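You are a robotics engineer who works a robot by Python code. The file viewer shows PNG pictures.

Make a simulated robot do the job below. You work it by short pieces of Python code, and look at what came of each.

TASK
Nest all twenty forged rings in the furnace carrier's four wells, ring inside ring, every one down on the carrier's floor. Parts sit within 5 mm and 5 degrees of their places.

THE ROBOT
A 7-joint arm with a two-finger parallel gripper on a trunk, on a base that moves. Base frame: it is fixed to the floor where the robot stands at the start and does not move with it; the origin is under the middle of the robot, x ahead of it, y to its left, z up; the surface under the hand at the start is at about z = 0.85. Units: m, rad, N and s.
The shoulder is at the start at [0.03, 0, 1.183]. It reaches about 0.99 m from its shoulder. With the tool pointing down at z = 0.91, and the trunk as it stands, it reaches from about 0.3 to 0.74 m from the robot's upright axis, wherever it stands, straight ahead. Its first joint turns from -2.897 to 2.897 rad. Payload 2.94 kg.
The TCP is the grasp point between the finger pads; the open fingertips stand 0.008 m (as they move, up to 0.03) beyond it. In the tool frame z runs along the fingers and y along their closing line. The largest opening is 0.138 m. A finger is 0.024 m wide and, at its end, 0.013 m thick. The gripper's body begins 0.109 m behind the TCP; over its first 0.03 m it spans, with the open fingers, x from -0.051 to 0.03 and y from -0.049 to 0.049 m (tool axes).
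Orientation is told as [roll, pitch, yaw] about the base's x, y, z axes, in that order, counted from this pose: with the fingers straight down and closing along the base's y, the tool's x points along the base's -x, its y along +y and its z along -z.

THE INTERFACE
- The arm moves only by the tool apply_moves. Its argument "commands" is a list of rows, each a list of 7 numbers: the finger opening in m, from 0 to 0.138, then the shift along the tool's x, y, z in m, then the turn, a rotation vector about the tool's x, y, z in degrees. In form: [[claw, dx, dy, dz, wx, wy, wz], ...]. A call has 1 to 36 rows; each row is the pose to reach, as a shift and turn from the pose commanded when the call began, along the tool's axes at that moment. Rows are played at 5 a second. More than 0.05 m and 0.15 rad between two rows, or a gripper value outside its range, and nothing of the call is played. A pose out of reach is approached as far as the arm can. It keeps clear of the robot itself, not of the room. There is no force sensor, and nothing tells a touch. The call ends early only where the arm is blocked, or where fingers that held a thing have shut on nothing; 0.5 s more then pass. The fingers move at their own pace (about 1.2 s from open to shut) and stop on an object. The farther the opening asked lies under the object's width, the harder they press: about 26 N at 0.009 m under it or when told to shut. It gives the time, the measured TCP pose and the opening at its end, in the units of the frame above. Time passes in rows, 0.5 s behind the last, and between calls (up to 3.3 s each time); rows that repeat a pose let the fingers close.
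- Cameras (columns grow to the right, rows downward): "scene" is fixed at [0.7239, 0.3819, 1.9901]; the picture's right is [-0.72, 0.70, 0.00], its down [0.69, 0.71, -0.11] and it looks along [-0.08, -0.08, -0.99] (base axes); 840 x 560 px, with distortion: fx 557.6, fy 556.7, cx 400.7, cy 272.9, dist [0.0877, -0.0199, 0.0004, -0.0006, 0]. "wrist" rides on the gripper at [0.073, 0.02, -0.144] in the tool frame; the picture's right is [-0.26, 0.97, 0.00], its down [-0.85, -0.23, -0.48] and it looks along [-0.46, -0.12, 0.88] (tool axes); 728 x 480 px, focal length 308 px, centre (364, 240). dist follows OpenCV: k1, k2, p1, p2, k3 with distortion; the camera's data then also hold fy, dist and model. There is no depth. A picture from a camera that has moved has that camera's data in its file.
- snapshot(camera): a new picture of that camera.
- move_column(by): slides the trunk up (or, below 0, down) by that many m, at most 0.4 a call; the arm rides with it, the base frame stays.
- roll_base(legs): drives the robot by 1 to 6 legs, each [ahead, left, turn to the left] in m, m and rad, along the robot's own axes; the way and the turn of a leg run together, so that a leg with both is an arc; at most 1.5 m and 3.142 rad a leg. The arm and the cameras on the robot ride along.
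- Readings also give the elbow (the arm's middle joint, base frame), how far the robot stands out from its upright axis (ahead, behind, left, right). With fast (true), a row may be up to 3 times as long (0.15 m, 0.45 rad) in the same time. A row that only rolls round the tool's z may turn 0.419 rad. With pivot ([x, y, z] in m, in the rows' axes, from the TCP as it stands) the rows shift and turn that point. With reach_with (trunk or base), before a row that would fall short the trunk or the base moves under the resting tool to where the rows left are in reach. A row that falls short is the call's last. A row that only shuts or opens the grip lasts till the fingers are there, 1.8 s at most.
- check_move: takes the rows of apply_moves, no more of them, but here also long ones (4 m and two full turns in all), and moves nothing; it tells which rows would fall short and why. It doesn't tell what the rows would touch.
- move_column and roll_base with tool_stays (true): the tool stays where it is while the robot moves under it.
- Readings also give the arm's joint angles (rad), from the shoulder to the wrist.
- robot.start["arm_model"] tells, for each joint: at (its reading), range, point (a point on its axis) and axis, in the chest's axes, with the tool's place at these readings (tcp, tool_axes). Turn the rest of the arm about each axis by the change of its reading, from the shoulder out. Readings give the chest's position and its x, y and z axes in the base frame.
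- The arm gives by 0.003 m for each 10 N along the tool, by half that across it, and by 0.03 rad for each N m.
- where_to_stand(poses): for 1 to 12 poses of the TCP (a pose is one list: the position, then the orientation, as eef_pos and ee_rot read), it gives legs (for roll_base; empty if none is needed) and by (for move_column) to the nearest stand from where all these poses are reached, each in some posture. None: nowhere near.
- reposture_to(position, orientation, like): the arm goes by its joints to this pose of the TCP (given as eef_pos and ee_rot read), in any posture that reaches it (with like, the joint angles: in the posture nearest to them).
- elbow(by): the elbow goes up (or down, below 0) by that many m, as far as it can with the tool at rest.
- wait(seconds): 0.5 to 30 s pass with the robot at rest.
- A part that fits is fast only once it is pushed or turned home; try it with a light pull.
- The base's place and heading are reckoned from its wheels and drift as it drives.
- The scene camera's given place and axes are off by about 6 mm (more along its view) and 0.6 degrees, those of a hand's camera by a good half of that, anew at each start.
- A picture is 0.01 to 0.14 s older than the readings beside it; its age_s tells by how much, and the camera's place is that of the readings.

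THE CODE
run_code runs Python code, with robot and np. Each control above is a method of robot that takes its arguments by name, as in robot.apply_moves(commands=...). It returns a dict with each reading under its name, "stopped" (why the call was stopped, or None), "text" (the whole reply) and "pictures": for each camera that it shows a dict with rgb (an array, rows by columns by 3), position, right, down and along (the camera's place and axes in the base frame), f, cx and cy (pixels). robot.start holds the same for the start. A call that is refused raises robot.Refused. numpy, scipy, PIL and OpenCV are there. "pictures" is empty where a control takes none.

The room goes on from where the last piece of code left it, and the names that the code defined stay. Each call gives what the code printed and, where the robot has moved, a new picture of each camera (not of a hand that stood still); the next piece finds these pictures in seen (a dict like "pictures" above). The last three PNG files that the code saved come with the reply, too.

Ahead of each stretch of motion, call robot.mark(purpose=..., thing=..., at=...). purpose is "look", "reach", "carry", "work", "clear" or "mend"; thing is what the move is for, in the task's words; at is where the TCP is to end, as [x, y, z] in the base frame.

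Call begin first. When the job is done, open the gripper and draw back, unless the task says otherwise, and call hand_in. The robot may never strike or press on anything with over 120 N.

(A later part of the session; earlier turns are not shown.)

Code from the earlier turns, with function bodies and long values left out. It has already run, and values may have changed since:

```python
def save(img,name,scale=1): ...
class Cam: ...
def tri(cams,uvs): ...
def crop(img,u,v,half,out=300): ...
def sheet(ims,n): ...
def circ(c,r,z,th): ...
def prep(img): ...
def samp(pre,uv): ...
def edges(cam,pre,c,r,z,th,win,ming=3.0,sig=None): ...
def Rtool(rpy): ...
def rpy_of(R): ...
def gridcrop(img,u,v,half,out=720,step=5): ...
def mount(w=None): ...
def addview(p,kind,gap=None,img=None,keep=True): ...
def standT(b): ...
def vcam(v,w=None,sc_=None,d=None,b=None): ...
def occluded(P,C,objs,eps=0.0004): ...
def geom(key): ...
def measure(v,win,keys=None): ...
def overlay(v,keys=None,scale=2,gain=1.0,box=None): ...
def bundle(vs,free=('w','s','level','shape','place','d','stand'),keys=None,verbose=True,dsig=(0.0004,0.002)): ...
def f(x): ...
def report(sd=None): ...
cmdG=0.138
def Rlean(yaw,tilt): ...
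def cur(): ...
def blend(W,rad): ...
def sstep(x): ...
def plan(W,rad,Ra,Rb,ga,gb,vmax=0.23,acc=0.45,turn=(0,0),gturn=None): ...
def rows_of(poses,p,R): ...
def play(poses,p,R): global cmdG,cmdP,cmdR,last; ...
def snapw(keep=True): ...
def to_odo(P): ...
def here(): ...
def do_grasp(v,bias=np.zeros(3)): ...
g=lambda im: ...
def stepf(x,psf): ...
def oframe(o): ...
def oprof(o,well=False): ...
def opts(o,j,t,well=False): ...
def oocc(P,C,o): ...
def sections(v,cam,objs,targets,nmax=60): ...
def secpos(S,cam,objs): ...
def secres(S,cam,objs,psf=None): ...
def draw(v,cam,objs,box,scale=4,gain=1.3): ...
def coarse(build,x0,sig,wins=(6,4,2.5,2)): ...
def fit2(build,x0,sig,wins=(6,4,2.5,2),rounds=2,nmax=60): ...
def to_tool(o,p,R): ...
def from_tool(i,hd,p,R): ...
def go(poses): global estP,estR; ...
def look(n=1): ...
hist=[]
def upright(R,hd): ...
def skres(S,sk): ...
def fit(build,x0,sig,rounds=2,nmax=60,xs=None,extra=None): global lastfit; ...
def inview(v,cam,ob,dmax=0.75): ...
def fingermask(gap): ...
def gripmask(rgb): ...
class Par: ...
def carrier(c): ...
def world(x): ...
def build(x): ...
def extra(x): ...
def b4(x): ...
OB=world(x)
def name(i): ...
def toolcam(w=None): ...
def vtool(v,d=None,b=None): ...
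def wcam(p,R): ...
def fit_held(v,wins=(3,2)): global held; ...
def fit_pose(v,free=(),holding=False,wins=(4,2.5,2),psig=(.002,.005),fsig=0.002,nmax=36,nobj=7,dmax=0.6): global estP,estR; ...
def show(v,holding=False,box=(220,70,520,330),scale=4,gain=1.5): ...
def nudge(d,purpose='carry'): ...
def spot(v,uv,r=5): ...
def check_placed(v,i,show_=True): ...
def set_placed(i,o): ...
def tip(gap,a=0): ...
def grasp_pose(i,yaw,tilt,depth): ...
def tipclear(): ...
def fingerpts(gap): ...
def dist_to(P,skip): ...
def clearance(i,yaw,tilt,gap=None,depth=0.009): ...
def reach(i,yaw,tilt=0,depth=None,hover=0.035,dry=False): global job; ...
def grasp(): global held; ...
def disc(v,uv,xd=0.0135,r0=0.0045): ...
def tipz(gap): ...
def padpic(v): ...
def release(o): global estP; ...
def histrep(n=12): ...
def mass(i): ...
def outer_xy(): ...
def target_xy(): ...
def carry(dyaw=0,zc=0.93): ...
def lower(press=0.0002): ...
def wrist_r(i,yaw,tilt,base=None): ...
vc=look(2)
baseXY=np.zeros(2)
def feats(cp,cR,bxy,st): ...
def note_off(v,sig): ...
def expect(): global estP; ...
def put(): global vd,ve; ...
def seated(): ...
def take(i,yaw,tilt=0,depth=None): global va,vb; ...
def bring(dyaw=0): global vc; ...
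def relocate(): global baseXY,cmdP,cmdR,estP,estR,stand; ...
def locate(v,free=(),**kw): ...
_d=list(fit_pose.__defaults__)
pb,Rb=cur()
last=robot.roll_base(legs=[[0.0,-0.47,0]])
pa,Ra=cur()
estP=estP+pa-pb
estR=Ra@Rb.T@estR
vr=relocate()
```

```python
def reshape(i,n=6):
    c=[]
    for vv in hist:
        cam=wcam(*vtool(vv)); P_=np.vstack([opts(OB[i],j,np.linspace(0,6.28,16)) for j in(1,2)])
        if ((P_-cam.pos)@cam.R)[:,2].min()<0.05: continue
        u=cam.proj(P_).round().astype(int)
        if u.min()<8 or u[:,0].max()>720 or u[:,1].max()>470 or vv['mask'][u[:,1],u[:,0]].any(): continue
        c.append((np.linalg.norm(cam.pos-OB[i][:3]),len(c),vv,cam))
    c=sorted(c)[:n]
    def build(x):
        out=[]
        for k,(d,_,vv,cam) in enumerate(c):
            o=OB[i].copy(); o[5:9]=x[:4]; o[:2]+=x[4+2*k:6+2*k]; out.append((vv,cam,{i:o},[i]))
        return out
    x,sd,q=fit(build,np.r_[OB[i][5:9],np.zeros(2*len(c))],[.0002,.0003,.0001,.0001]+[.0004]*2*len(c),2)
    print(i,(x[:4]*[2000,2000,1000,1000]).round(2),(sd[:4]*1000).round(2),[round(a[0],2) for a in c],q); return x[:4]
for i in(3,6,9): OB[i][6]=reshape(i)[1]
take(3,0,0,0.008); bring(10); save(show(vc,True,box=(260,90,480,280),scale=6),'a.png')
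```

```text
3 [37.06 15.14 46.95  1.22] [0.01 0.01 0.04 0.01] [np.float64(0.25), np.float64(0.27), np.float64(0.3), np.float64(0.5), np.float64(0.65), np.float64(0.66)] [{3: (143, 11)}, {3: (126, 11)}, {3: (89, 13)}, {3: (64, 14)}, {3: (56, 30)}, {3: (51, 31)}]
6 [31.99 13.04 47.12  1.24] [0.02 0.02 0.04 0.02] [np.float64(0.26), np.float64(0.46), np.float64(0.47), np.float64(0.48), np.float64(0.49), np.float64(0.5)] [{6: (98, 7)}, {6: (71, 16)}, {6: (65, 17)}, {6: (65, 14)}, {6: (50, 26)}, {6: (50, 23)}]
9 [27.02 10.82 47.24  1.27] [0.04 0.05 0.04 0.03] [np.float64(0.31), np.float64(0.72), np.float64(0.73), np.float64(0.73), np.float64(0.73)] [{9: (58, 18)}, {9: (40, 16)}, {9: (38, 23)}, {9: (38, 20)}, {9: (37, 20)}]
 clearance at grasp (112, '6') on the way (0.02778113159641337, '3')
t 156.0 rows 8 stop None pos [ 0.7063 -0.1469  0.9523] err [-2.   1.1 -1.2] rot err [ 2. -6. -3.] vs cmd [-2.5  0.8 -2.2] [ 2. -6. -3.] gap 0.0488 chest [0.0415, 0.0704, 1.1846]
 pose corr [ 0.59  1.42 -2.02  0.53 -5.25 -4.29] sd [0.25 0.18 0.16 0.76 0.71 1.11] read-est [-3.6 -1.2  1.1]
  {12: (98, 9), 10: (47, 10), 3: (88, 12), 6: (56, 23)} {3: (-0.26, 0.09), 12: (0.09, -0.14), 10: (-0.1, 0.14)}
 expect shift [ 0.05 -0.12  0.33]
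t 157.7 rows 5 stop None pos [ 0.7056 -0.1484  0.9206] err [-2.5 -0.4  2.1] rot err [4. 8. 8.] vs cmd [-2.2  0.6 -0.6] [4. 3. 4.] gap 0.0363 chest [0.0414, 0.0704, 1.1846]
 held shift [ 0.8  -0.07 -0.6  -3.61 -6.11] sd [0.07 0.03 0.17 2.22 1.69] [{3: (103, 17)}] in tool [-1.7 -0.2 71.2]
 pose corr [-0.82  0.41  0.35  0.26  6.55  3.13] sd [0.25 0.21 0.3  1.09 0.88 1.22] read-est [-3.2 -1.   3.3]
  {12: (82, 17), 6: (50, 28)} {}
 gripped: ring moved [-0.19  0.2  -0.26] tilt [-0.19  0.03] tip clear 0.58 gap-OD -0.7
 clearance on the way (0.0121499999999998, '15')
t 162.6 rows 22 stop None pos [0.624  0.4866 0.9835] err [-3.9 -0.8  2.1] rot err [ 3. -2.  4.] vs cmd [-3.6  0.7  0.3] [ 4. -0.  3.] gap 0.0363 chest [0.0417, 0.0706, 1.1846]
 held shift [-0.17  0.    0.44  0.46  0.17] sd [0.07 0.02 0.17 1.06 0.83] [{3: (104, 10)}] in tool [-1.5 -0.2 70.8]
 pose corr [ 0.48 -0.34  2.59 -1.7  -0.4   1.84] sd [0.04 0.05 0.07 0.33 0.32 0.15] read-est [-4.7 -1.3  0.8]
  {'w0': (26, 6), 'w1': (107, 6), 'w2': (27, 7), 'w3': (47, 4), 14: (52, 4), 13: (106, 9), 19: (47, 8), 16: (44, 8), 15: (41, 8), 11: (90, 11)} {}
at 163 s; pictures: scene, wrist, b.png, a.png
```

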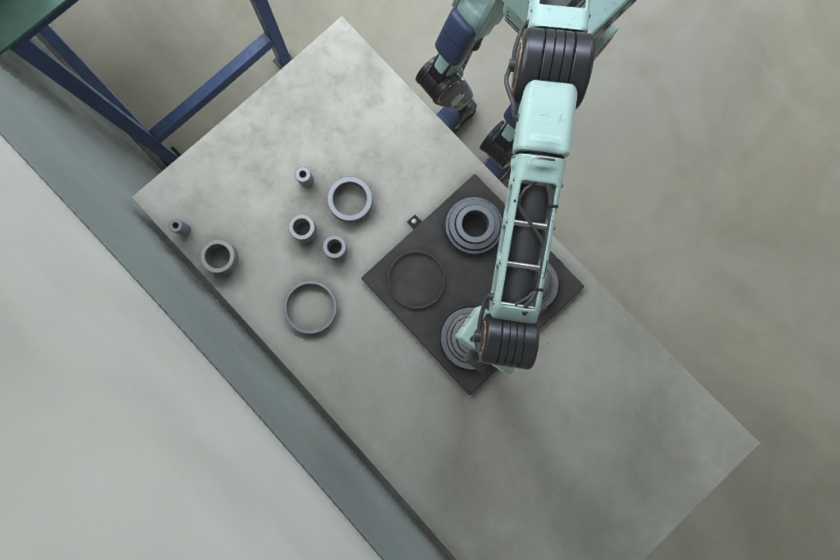

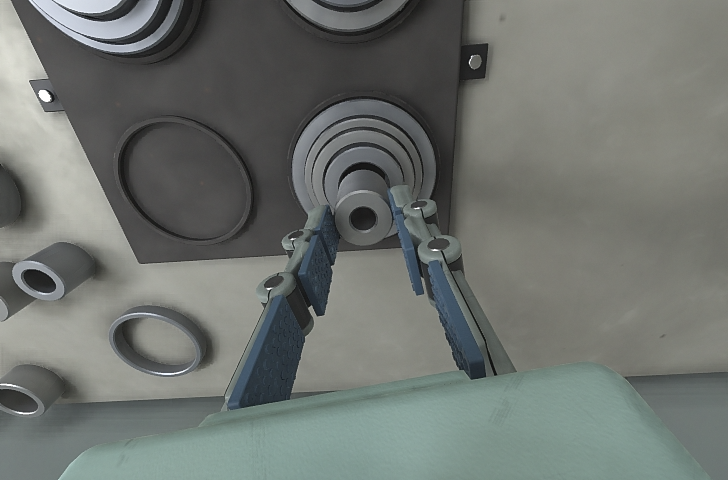

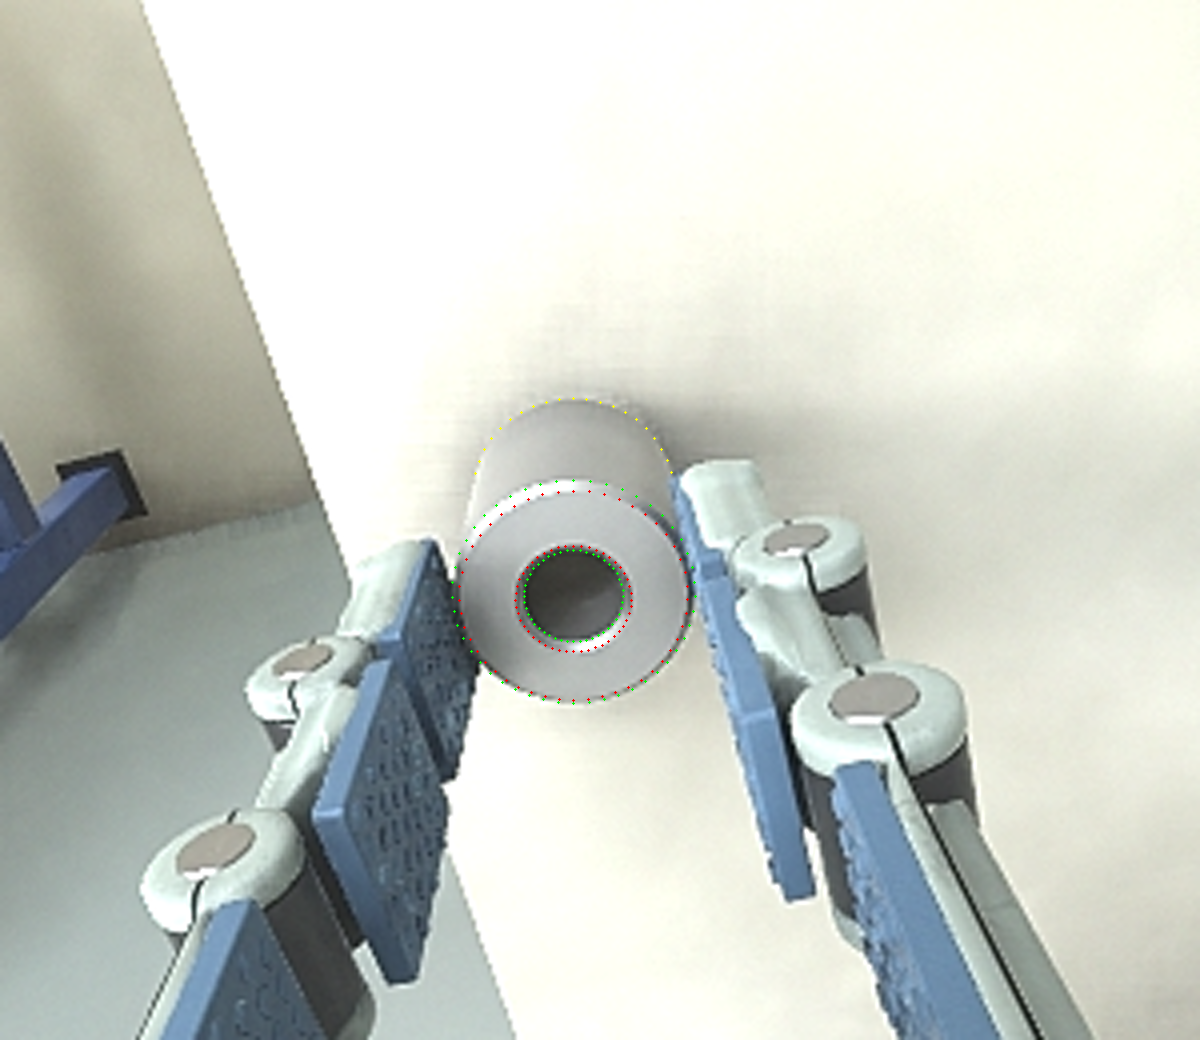

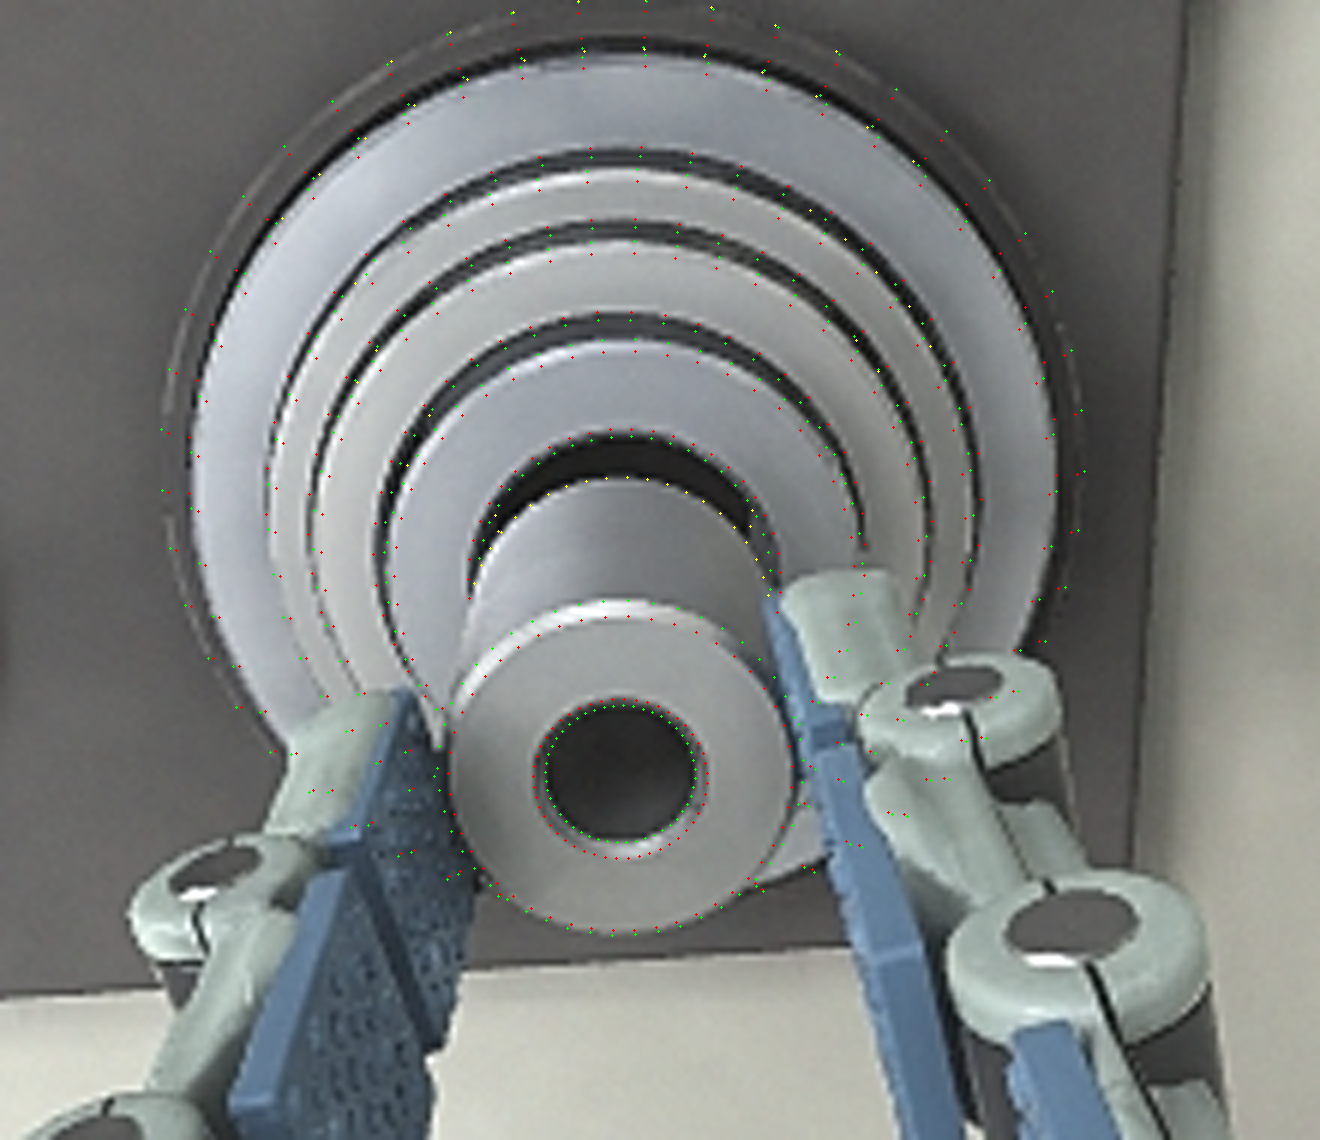

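```python
put(); save(show(ve),'c.png')
take(13,10,14,0.0092); bring(0); put(); histrep(8)
print([(y,clearance(7,y,0)) for y in(-20,-10,0,10)])
```

```text
expect shift [-0.04  0.17 -1.05]
 lower by [ -0.3   0.2 -52. ] turn [-1.  0. -0.] tip clear 0.1
t 164.9 rows 9 stop None pos [0.6225 0.4864 0.9323] err [-5.6 -1.   1.4] rot err [ 3. -1.  2.] vs cmd [-4.9  0.3  1.2] [ 2. -1.  3.] gap 0.0363 chest [0.0416, 0.0706, 1.1846]
 held shift [-0.33  0.02  0.71 -2.32  9.68] sd [0.17 0.03 0.4  6.68 7.39] [{3: (82, 11)}] in tool [-0.7 -0.1 70.1]
 pose corr [-1.16 -0.54  0.73 -1.45  0.04 -0.11] sd [0.03 0.03 0.06 0.29 0.27 0.2 ] read-est [-4.1 -1.2  0.1]
  {'w1': (107, 7), 'w3': (48, 4), 14: (51, 4), 13: (104, 9), 19: (43, 9), 16: (33, 10), 15: (29, 11)} {15: (-0.44, -0.37)}
 ring off well [-1.95 -0.74  1.4 ] off outer [-1.69 -0.53] tilt [-0.22  0.56]
t 166.3 rows 4 stop None pos [0.6222 0.4866 0.9615] err [-4.7 -0.3  1.8] rot err [ 5. -2.  3.] vs cmd [-5.1  0.5  2.4] [ 2. -1.  3.] gap 0.0461 chest [0.0414, 0.0704, 1.1846]
 pose corr [ 0.08 -0.24  1.23  0.24 -0.6   0.13] sd [0.05 0.04 0.06 0.32 0.47 0.14] read-est [-5.7 -0.6 -0.3]
  {'w0': (25, 9), 'w1': (108, 6), 'w2': (27, 9), 'w3': (51, 4), 14: (53, 4), 19: (48, 8), 16: (44, 8), 15: (51, 7), 11: (64, 17), 3: (72, 7)} {3: (1.05, 0.26)}
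 placed 3 off well [-1.26 -0.28  0.7 ] tilt [0.22 0.13] sd [0.4  0.31 0.32 6.89 6.41] [{3: (104, 8)}]
 clearance at grasp (73, '10') on the way (0.027439698005047287, '3')
t 169.1 rows 12 stop None pos [0.8146 0.2188 0.9095] err [-2.5 -0.7 -4. ] rot err [ 6.  0. -1.] vs cmd [-2.7 -0.1 -1.7] [ 4.  1. -0.] gap 0.1183 chest [0.0414, 0.0704, 1.1846]
 pose corr [ 0.61 -0.56 -3.62  1.78  0.94 -3.28] sd [0.24 0.16 0.06 0.3  0.59 1.42] read-est [-4.5 -0.7  0.5]
  {13: (108, 12), 12: (90, 10), 10: (49, 10)} {13: (-0.1, 0.05), 12: (0.18, 0.02)}
 expect shift [-0.63  0.28  0.54]
t 171.0 rows 5 stop None pos [0.8138 0.2194 0.8803] err [-3.2 -0.1  1.8] rot err [6. 1. 7.] vs cmd [-3.4  0.2  1. ] [5. 3. 4.] gap 0.1069 chest [0.0414, 0.0705, 1.1846]
 held shift [-0.39 -0.11  0.53 -5.49 -0.37] sd [0.04 0.02 0.07 1.02 0.94] [{13: (141, 18)}] in tool [ 6.  -0.1 29.5]
 pose corr [ 0.88 -0.12 -0.17  3.47  1.02  1.62] sd [0.52 0.3  0.22 0.79 0.81 2.37] read-est [-4.9 -1.2  0.7]
  {12: (89, 13)} {}
 gripped: ring moved [ 0.47 -0.21  0.37] tilt [-0.12  0.04] tip clear -0.69 gap-OD -0.1
 clearance on the way (0.012199999999993444, 'w1')
t 174.1 rows 13 stop None pos [0.6209 0.3254 0.908 ] err [-4.3 -2.   0.8] rot err [-1.  1.  5.] vs cmd [-3.5 -1.7  0.6] [2. 3. 4.] gap 0.1069 chest [0.0416, 0.0705, 1.1846]
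 held shift [ 0.01 -0.04 -0.1   0.68  0.21] sd [0.02 0.01 0.04 0.63 0.61] [{13: (142, 7)}] in tool [ 6.  -0.2 29.5]
 pose corr [-1.39 -0.14 -0.28 -3.22  0.71  1.49] sd [0.02 0.03 0.03 0.19 0.44 0.16] read-est [-4.8 -0.7  2.3]
  {'w1': (70, 5), 'w3': (35, 8), 14: (28, 23), 19: (31, 14), 7: (52, 15), 16: (45, 21), 15: (56, 14), 10: (83, 9), 11: (65, 13), 3: (72, 10)} {11: (0.02, 0.1), 7: (-0.15, 0.11), 10: (0.06, -0.13)}
 expect shift [0.11 0.27 0.12]
 lower by [  1.3  -0.1 -16.1] turn [-2. -1.  1.] tip clear -0.6
t 175.5 rows 5 stop None pos [0.6218 0.326  0.8926] err [-3.4 -1.5  1.6] rot err [ 4. -3.  4.] vs cmd [-3.9 -1.1  1.2] [ 4. -0.  5.] gap 0.1069 chest [0.0415, 0.0705, 1.1846]
 held shift [-0.01  0.01  0.02 -0.47 -0.7 ] sd [0.02 0.01 0.04 0.58 0.6 ] [{13: (131, 6)}] in tool [ 6.  -0.2 29.5]
 pose corr [-0.57 -0.15  0.43  1.98 -4.19 -0.06] sd [0.02 0.02 0.03 0.19 0.44 0.19] read-est [-3.5  0.3  1.6]
  {'w1': (44, 8), 'w3': (31, 8), 14: (24, 22), 19: (28, 19), 7: (42, 16), 16: (39, 16), 15: (44, 19), 10: (83, 9), 11: (76, 19), 3: (70, 11)} {}
 ring off well [-0.45 -0.09  1.14] off outer [-0.45 -0.09] tilt [ 0.09 -0.28]
t 176.9 rows 4 stop None pos [0.622  0.3263 0.9212] err [-2.6 -1.   1.8] rot err [2. 1. 4.] vs cmd [-3.7 -0.8  1.8] [ 4. -0.  5.] gap 0.1167 chest [0.0414, 0.0704, 1.1846]
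 pose corr [ 0.25  0.13  0.95  0.02 -0.12  0.55] sd [0.02 0.03 0.03 0.2  0.44 0.16] read-est [-5.7 -0.9  1.2]
  {'w1': (54, 6), 'w3': (40, 9), 13: (97, 6), 19: (30, 14), 7: (57, 13), 16: (34, 18), 15: (53, 19), 10: (83, 10), 11: (47, 14), 3: (72, 10)} {13: (-0.14, -0.03)}
 placed 13 off well [-0.55 -0.14 -0.02] tilt [-0.06 -0.02] sd [0.04 0.01 0.05 0.78 0.77] [{13: (139, 5)}]
[0.628 0.487 0.984] vision-cmd [0.8 1.1 0.8] [-0.9  0.9  0.7] read-cmd [-3.8 -0.2  1.6] [0.2 0.9 2.4]
[0.627 0.487 0.932] vision-cmd [-0.5  0.7  0.5] [-2.4  0.9  0.6] read-cmd [-4.5 -0.5  0.7] [-1.8  0.8  4.2]
[0.627 0.487 0.961] vision-cmd [-0.3  0.5  1.8] [-2.1  0.3  0.7] read-cmd [-6.  -0.   1.5] [-0.5  1.6  5.3]
[0.818 0.219 0.91 ] vision-cmd [ 0.4  0.  -1.4] [-0.4  1.3 -2.6] read-cmd [-4.  -0.7 -0.9] [0.2 2.7 2. ]
[0.818 0.219 0.878] vision-cmd [ 0.6  0.2 -1. ] [ 3.1  2.3 -1. ] read-cmd [-4.3 -1.  -0.3] [5.9 4.3 4.2]
[0.624 0.327 0.907] vision-cmd [-0.6  0.1 -0.5] [-0.1  3.   0.5] read-cmd [-5.4 -0.6  1.8] [0.  5.1 5.2]
[0.625 0.327 0.891] vision-cmd [-1.1  0.2  0.1] [ 1.9 -1.2  0.5] read-cmd [-4.6  0.5  1.7] [ 4.7 -0.7  6.9]
[0.625 0.327 0.92 ] vision-cmd [-0.9  0.3  1. ] [ 1.9 -1.3  1. ] read-cmd [-6.5 -0.6  2.2] [2.4 0.4 3.6]
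[(-20, (28, '11')), (-10, (22, '6')), (0, (11, '6')), (10, (7, '6'))]
at 177 s; pictures: scene, wrist, c.png, b.png, a.png
```

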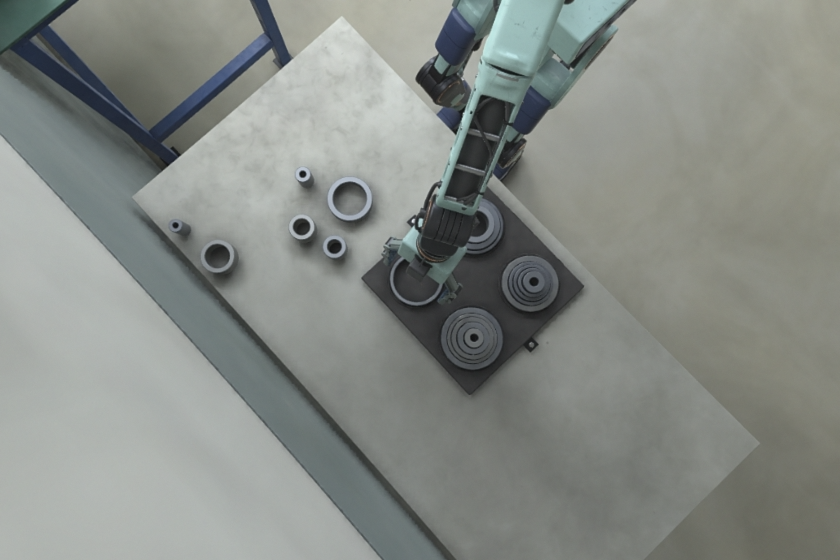

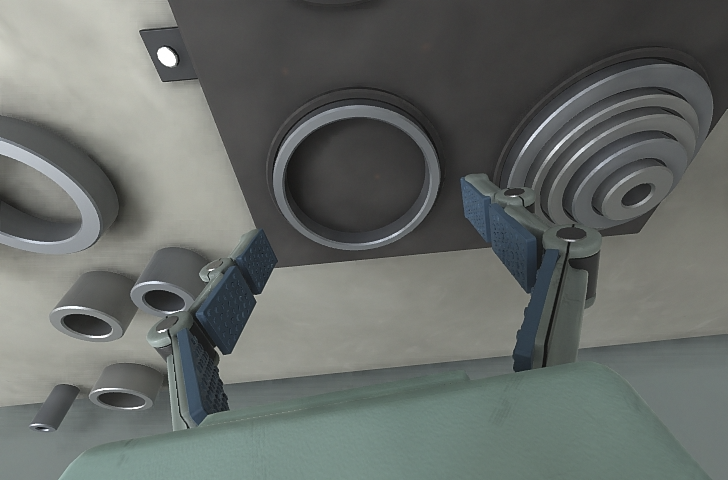

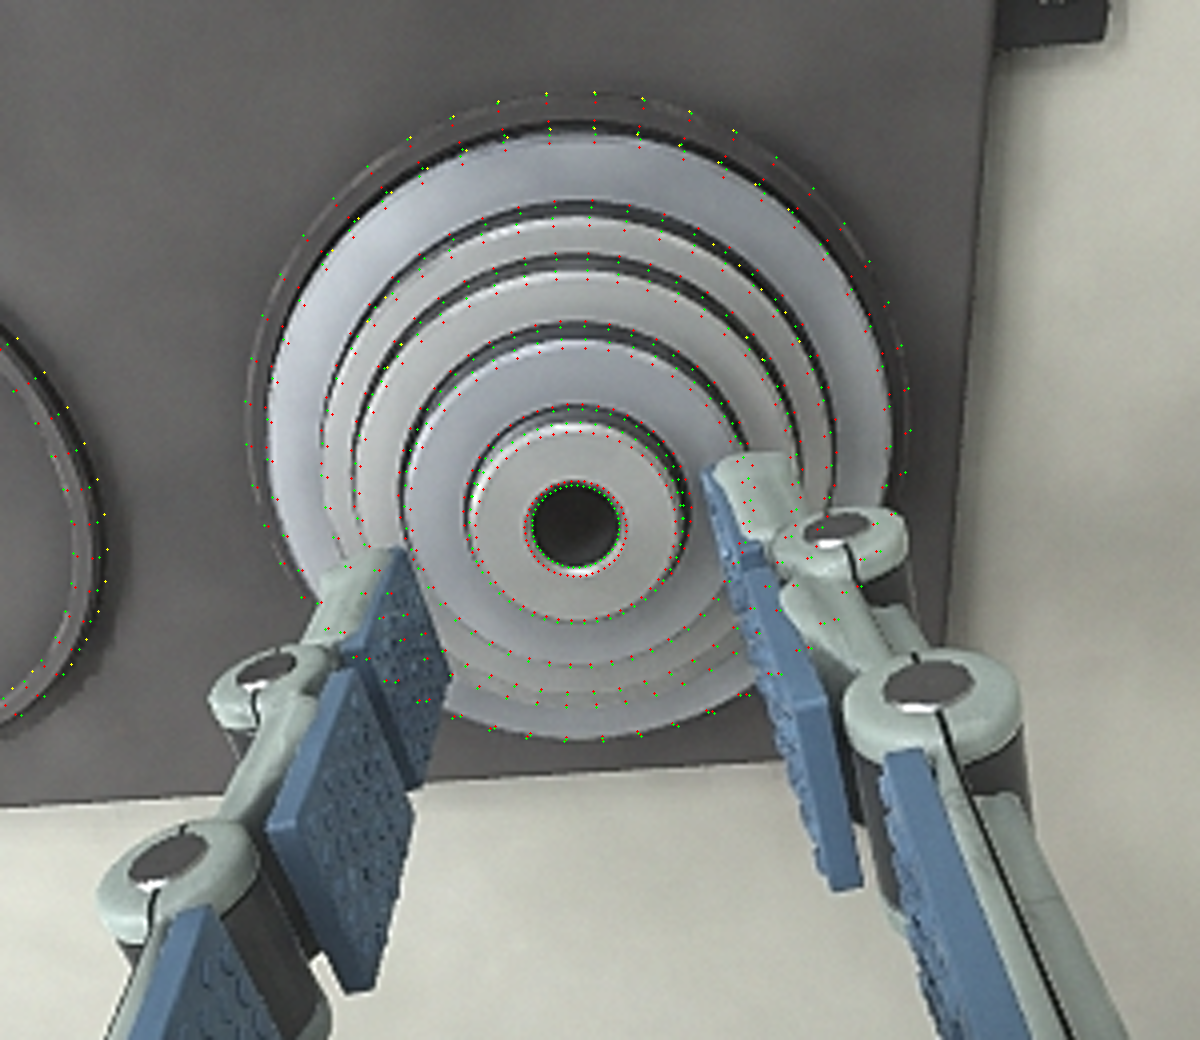

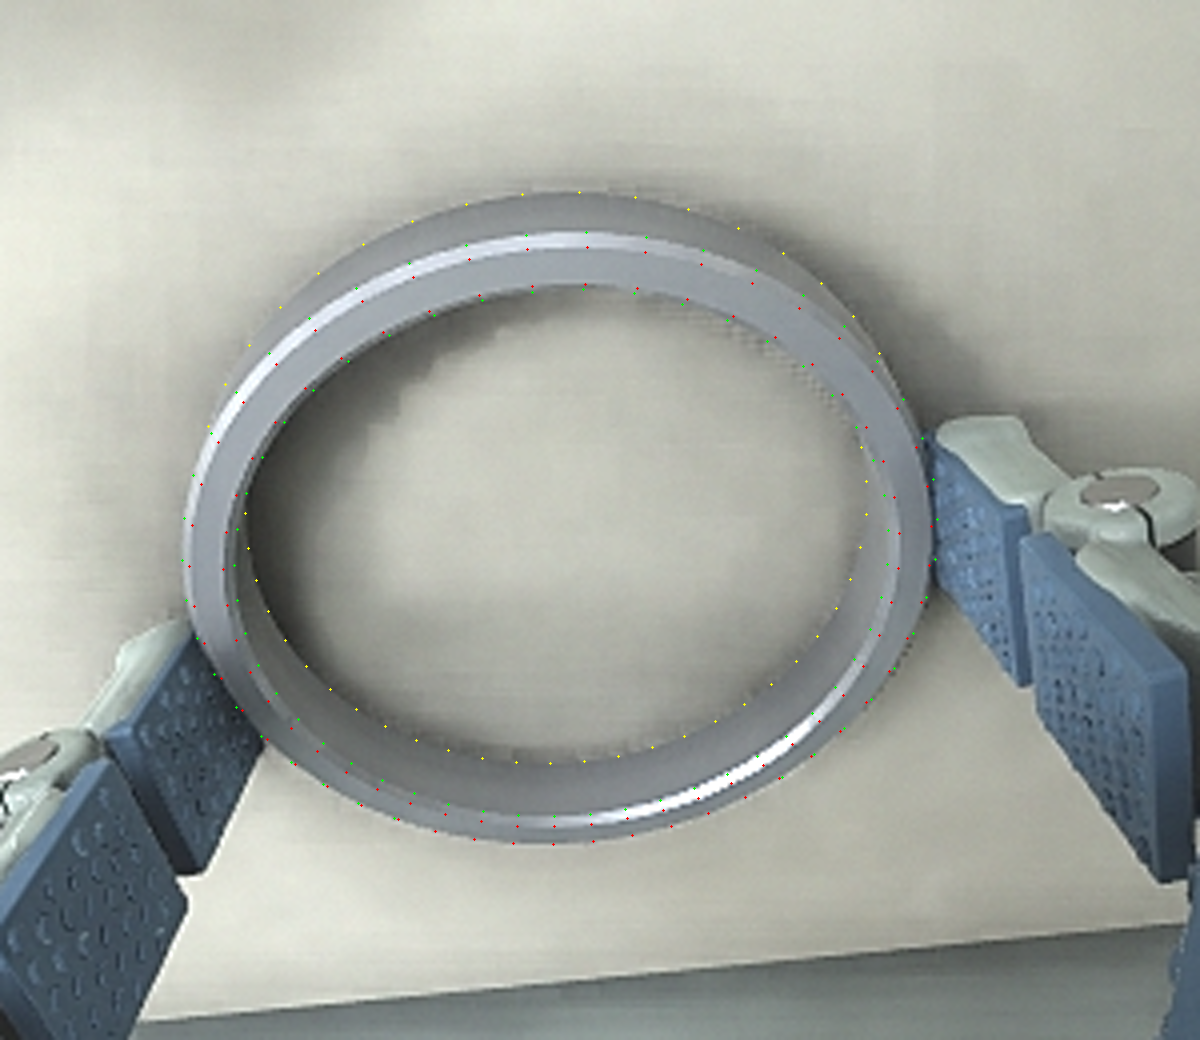

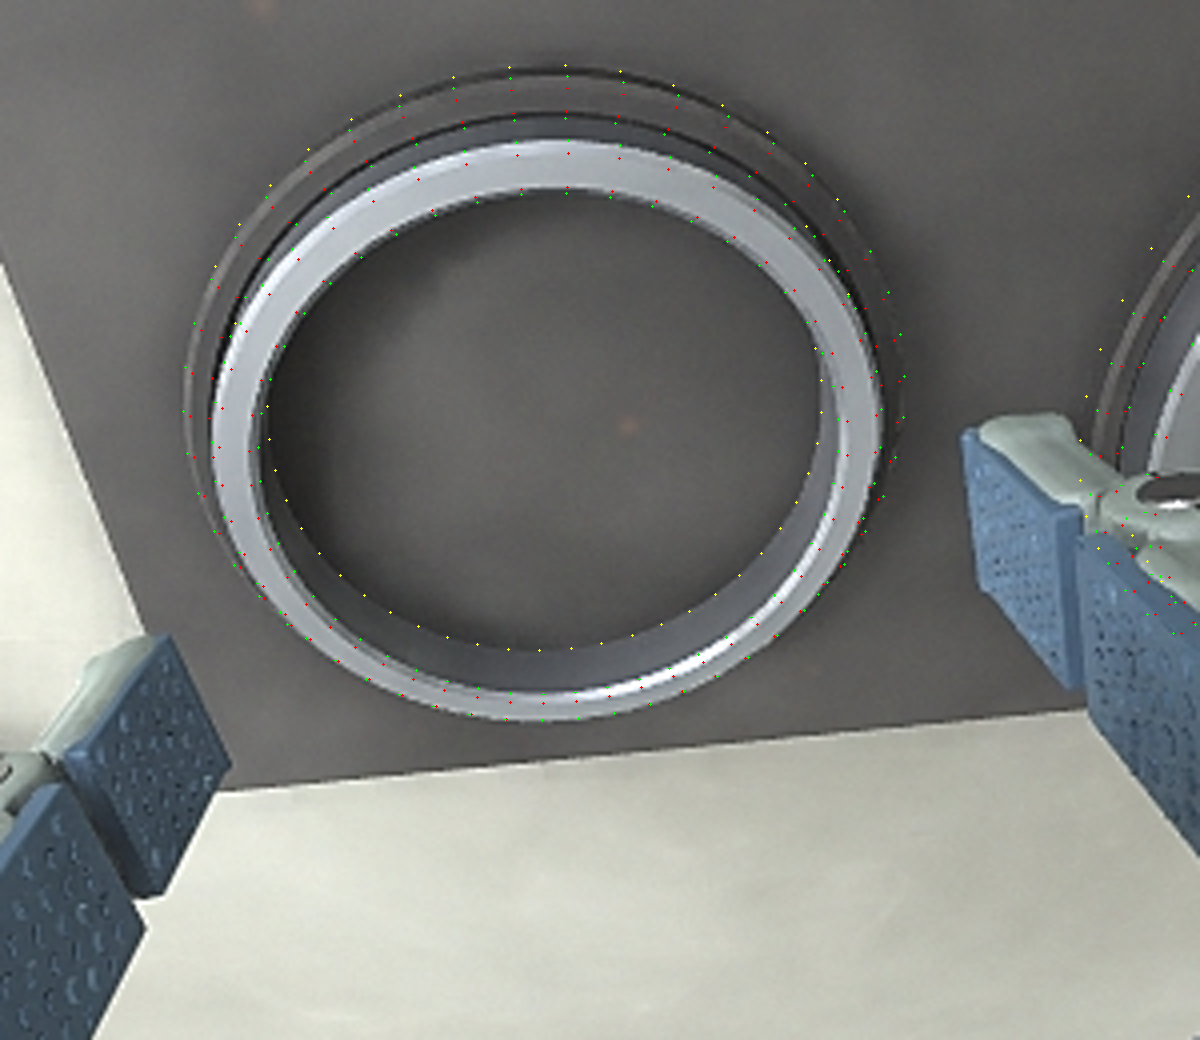

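```python
take(7,-12,0,0.008); bring(10); put(); save(show(ve),'c.png')
take(12,-3,23.5,0.0085); bring(3); put(); histrep(10)
for i in(10,11): print(i,[(y,clearance(i,y,0)) for y in(-45,-35,-25,50,60)])
print([(t,wrist_r(9,-10,t)) for t in(27,28,29)])
```

```text
clearance at grasp (24, '6') on the way (0.030606854123171746, '7')
t 179.4 rows 10 stop None pos [0.6055 0.1145 0.9227] err [-3.6 -0.2 -1.6] rot err [-1.  2.  0.] vs cmd [-4.3  0.1 -1. ] [1. 1. 1.] gap 0.1045 chest [0.0414, 0.0704, 1.1846]
 pose corr [-0.94  0.73 -1.89 -2.64  1.38 -1.44] sd [0.09 0.12 0.06 0.73 0.67 0.53] read-est [-3.7 -0.3  1.5]
  {'w1': (37, 8), 13: (35, 6), 7: (105, 9), 10: (89, 9), 6: (45, 11)} {7: (0.11, 0.01), 6: (-0.14, 0.16), 10: (0.07, 0.29), 13: (0.12, -0.07)}
 expect shift [ 0.91 -0.11  0.62]
t 181.1 rows 5 stop None pos [0.6061 0.1148 0.8886] err [-3.1  0.1 -0.7] rot err [ 3. -2. -1.] vs cmd [-3.8  1.  -1.4] [ 2. -2. -1.] gap 0.0921 chest [0.0414, 0.0704, 1.1846]
 held shift [-0.1  -0.08  0.38 -2.07  1.35] sd [0.02 0.02 0.07 1.27 1.52] [{7: (141, 11)}] in tool [-0.5 -0.2 41. ]
 pose corr [ 0.02  0.32 -0.15  1.31 -0.45 -1.48] sd [0.17 0.19 0.19 1.45 1.82 1.1 ] read-est [-4.4 -0.3  1.3]
  {10: (52, 12), 'w1': (31, 10)} {}
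 gripped: ring moved [-0.1   0.25  0.23] tilt [-0.04  0.05] tip clear -0.34 gap-OD 0.1
 clearance on the way (0.012149999999991454, '13')
t 184.0 rows 12 stop None pos [0.6232 0.3266 0.9294] err [-2.6 -1.1  2.2] rot err [ 1. -2.  2.] vs cmd [-2.9  0.1  1.4] [ 1. -2.  0.] gap 0.0921 chest [0.0418, 0.0706, 1.1846]
 held shift [-0.02 -0.01  0.04  0.48  1.02] sd [0.01 0.02 0.04 0.95 0.82] [{7: (142, 5)}] in tool [-0.5 -0.2 41. ]
 pose corr [ 0.66  0.11  1.64 -2.3  -1.41  0.35] sd [0.04 0.03 0.04 0.21 0.53 0.14] read-est [-3.7 -0.6  1.6]
  {'w0': (24, 8), 'w1': (44, 7), 'w3': (44, 6), 13: (45, 5), 19: (49, 14), 16: (56, 11), 15: (58, 19), 10: (81, 10), 11: (17, 9), 3: (72, 13)} {13: (-0.09, 0.12), 10: (-0.15, -0.22)}
 expect shift [-0.41 -0.29 -0.59]
 lower by [ -0.3   0.2 -26.6] turn [-2.  0.  0.] tip clear -0.4
t 185.6 rows 7 stop None pos [0.6219 0.3282 0.9012] err [-3.8  0.4 -0.5] rot err [-1. -1.  2.] vs cmd [-3.8  1.4 -0.2] [-3. -3.  0.] gap 0.0921 chest [0.0419, 0.0706, 1.1846]
 held shift [ 0.02 -0.   -0.08 -0.15 -2.45] sd [0.02 0.02 0.06 1.07 1.14] [{7: (129, 6)}] in tool [-0.5 -0.2 41.1]
 pose corr [-0.31  0.95 -0.05 -2.41 -1.11 -0.57] sd [0.02 0.02 0.04 0.17 0.44 0.19] read-est [-3.9 -0.4  1.6]
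  {'w1': (50, 4), 'w3': (39, 6), 14: (42, 13), 13: (46, 4), 19: (41, 15), 16: (45, 14), 15: (45, 16), 10: (81, 10), 11: (37, 10), 3: (60, 21)} {13: (-0.03, 0.2), 10: (0.01, -0.15)}
 ring off well [-0.45  0.81  0.36] off outer [0.14 0.69] tilt [-0.15 -0.2 ]
t 187.0 rows 4 stop None pos [0.6195 0.3256 0.9298] err [-5.9 -3.1  0.2] rot err [11.  7.  4.] vs cmd [-6.3 -1.1  0.4] [7. 4. 1.] gap 0.1004 chest [0.0413, 0.0704, 1.1846]
 pose corr [-1.1  -1.19  0.34  6.14  5.61  0.19] sd [0.03 0.03 0.03 0.21 0.49 0.14] read-est [-4.4 -1.6  1.6]
  {'w0': (27, 7), 'w1': (58, 5), 'w3': (41, 6), 13: (57, 4), 19: (49, 12), 7: (95, 5), 16: (56, 14), 15: (58, 14), 10: (81, 9), 3: (72, 13)} {}
 placed 7 off well [-0.49  0.86  0.03] tilt [-0.05  0.01] sd [0.04 0.02 0.07 1.28 1.37] [{7: (139, 5)}]
 clearance at grasp (19, '9') on the way (0.02873204125403242, '12')
t 190.0 rows 13 stop None pos [0.8702 0.0218 0.9385] err [-2.2  0.1  0.8] rot err [3. 3. 6.] vs cmd [-4.2  0.4  0.1] [5. 6. 4.] gap 0.0784 chest [0.0414, 0.0704, 1.1846]
 pose corr [0.74 0.07 0.22 2.09 0.91 1.48] sd [0.48 0.33 0.12 1.5  1.16 4.31] read-est [-4.2  0.2 -0.4]
  {12: (102, 10), 9: (45, 20)} {12: (0.17, 0.2)}
 expect shift [ 0.3  -0.05 -0.24]
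t 191.8 rows 5 stop None pos [0.8701 0.0216 0.9029] err [-2.5 -0.3  0.2] rot err [-5. -7.  2.] vs cmd [-3.6  0.2 -0.5] [-1. -3.  2.] gap 0.0668 chest [0.0414, 0.0704, 1.1846]
 held shift [-0.11 -0.11  0.06  4.19  9.15] sd [0.1  0.03 0.1  1.3  1.21] [{12: (132, 13)}] in tool [14.7  0.  53.3]
 pose corr [ 0.64 -0.52 -0.16 -1.27 -0.37  0.48] sd [0.5  0.44 0.38 2.64 2.33 2.89] read-est [-4.1  0.   0.1]
  {9: (27, 29)} {}
 gripped: ring moved [ 0.27 -0.56 -0.09] tilt [0.17 0.5 ] tip clear -0.57 gap-OD -0.2
 clearance on the way (0.012149999999999342, '7')
t 195.4 rows 16 stop None pos [0.6148 0.3281 0.9468] err [-3.1 -0.4 -2.1] rot err [4. 1. 5.] vs cmd [-3.5 -0.6 -1.2] [6. 4. 5.] gap 0.0668 chest [0.0417, 0.0704, 1.1846]
 held shift [-0.07 -0.01 -0.03 -0.4  -2.17] sd [0.04 0.02 0.05 0.96 0.69] [{12: (130, 8)}] in tool [14.7 -0.  53.3]
 pose corr [-0.    0.44 -1.36  0.14  0.46  0.13] sd [0.03 0.03 0.04 0.22 0.5  0.25] read-est [-3.7 -0.3  1.3]
  {'w1': (56, 7), 'w3': (35, 8), 13: (44, 8), 19: (46, 15), 7: (57, 11), 16: (50, 17), 15: (58, 17), 10: (84, 10), 11: (72, 15), 3: (72, 8)} {}
 expect shift [-0.46  0.14  0.43]
 lower by [  0.6  -0.6 -32.4] turn [-0.  2.  0.] tip clear -0.5
t 197.0 rows 7 stop None pos [0.6154 0.3277 0.9154] err [-2.6 -0.8 -0.2] rot err [ 3. -2.  4.] vs cmd [-3.6 -0.3 -0.3] [6. 2. 5.] gap 0.0668 chest [0.0416, 0.0705, 1.1847]
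 held shift [ 0.2  -0.02 -0.19  0.34 -3.07] sd [0.1  0.03 0.1  1.21 1.19] [{12: (108, 10)}] in tool [14.6 -0.  53.6]
 pose corr [ 0.31  0.01 -0.08  0.23 -2.52  0.06] sd [0.02 0.02 0.03 0.2  0.45 0.25] read-est [-3.8 -0.6  1.5]
  {'w1': (53, 11), 'w3': (38, 9), 13: (38, 9), 19: (36, 15), 7: (42, 12), 16: (41, 17), 15: (48, 17), 10: (84, 15), 11: (64, 16), 3: (72, 13)} {}
 ring off well [0.38 0.62 0.38] off outer [ 0.93 -0.25] tilt [ 0.03 -0.32]
t 198.4 rows 4 stop None pos [0.614  0.3277 0.9445] err [-4.3 -0.8  1. ] rot err [-3. -3.  2.] vs cmd [-4.9 -0.4  0.8] [-0. -2.  3.] gap 0.076 chest [0.0414, 0.0703, 1.1846]
 pose corr [-0.87  0.02  0.38 -5.28 -6.38  0.41] sd [0.03 0.03 0.03 0.21 0.48 0.24] read-est [-3.5 -0.7  1.1]
  {'w1': (56, 9), 'w3': (34, 5), 13: (47, 8), 19: (46, 14), 7: (55, 8), 16: (50, 18), 12: (86, 6), 10: (84, 11), 11: (56, 14), 3: (72, 9)} {12: (-0.58, -0.04)}
 placed 12 off well [ 0.14  0.47 -0.37] tilt [-0.13 -0.08] sd [0.1  0.04 0.09 1.12 1.01] [{12: (124, 6)}]
[0.608 0.115 0.922] vision-cmd [-1.6  1.  -1.3] [-0.8  0.1 -0.4] read-cmd [-5.3  0.7  0.2] [-1.2  2.7  3.8]
[0.609 0.115 0.889] vision-cmd [-0.7  1.2 -0.8] [ 0.6 -0.3 -1.9] read-cmd [-5.1  0.9  0.5] [ 2.3 -0.2  1.2]
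[0.626 0.328 0.929] vision-cmd [0.4 1.3 0.9] [-1.7 -1.8 -1.6] read-cmd [-3.3  0.7  2.5] [-0.3 -2.7  2.8]
[0.625 0.329 0.902] vision-cmd [-0.3  1.9  0.3] [-4.2 -2.9 -2.1] read-cmd [-4.2  1.5  1.9] [-1.6 -2.7  3.2]
[0.624 0.328 0.93 ] vision-cmd [-1.5  0.8  0.6] [ 2.   2.7 -1.9] read-cmd [-5.8 -0.8  2.2] [2.2 3.2 2.2]
[0.873 0.022 0.938] vision-cmd [-1.3  0.4 -0.4] [ 4.1  3.7 -0.5] read-cmd [-5.5  0.5 -0.8] [3.1 4.8 3.4]
[0.873 0.021 0.903] vision-cmd [-0.5 -0.1 -0.8] [2.8 3.3 0. ] read-cmd [-4.6 -0.  -0.7] [-3.4 -0.7  6.1]
[0.618 0.329 0.948] vision-cmd [-0.4  0.3 -0.5] [2.9 3.7 0.2] read-cmd [-4.1 -0.1  0.8] [4.3 6.  6.8]
[0.618 0.329 0.915] vision-cmd [-0.6  0.5 -0.2] [3.2 1.2 0.2] read-cmd [-4.4 -0.   1.3] [3.8 3.7 5.1]
[0.617 0.329 0.944] vision-cmd [-1.5  0.4  0.2] [-2.1 -5.2  0.6] read-cmd [-5.  -0.2  1.3] [-1.6 -2.9  6.2]
10 [(-45, (29, '11')), (-35, (23, '11')), (-25, (15, '11')), (50, (12, '11')), (60, (19, '11'))]
11 [(-45, (27, '10')), (-35, (20, '10')), (-25, (14, '10')), (50, (10, '10')), (60, (17, '10'))]
[(27, 0.729), (28, 0.724), (29, 0.719)]
at 198 s; pictures: scene, wrist, c.png, b.png, a.png
```

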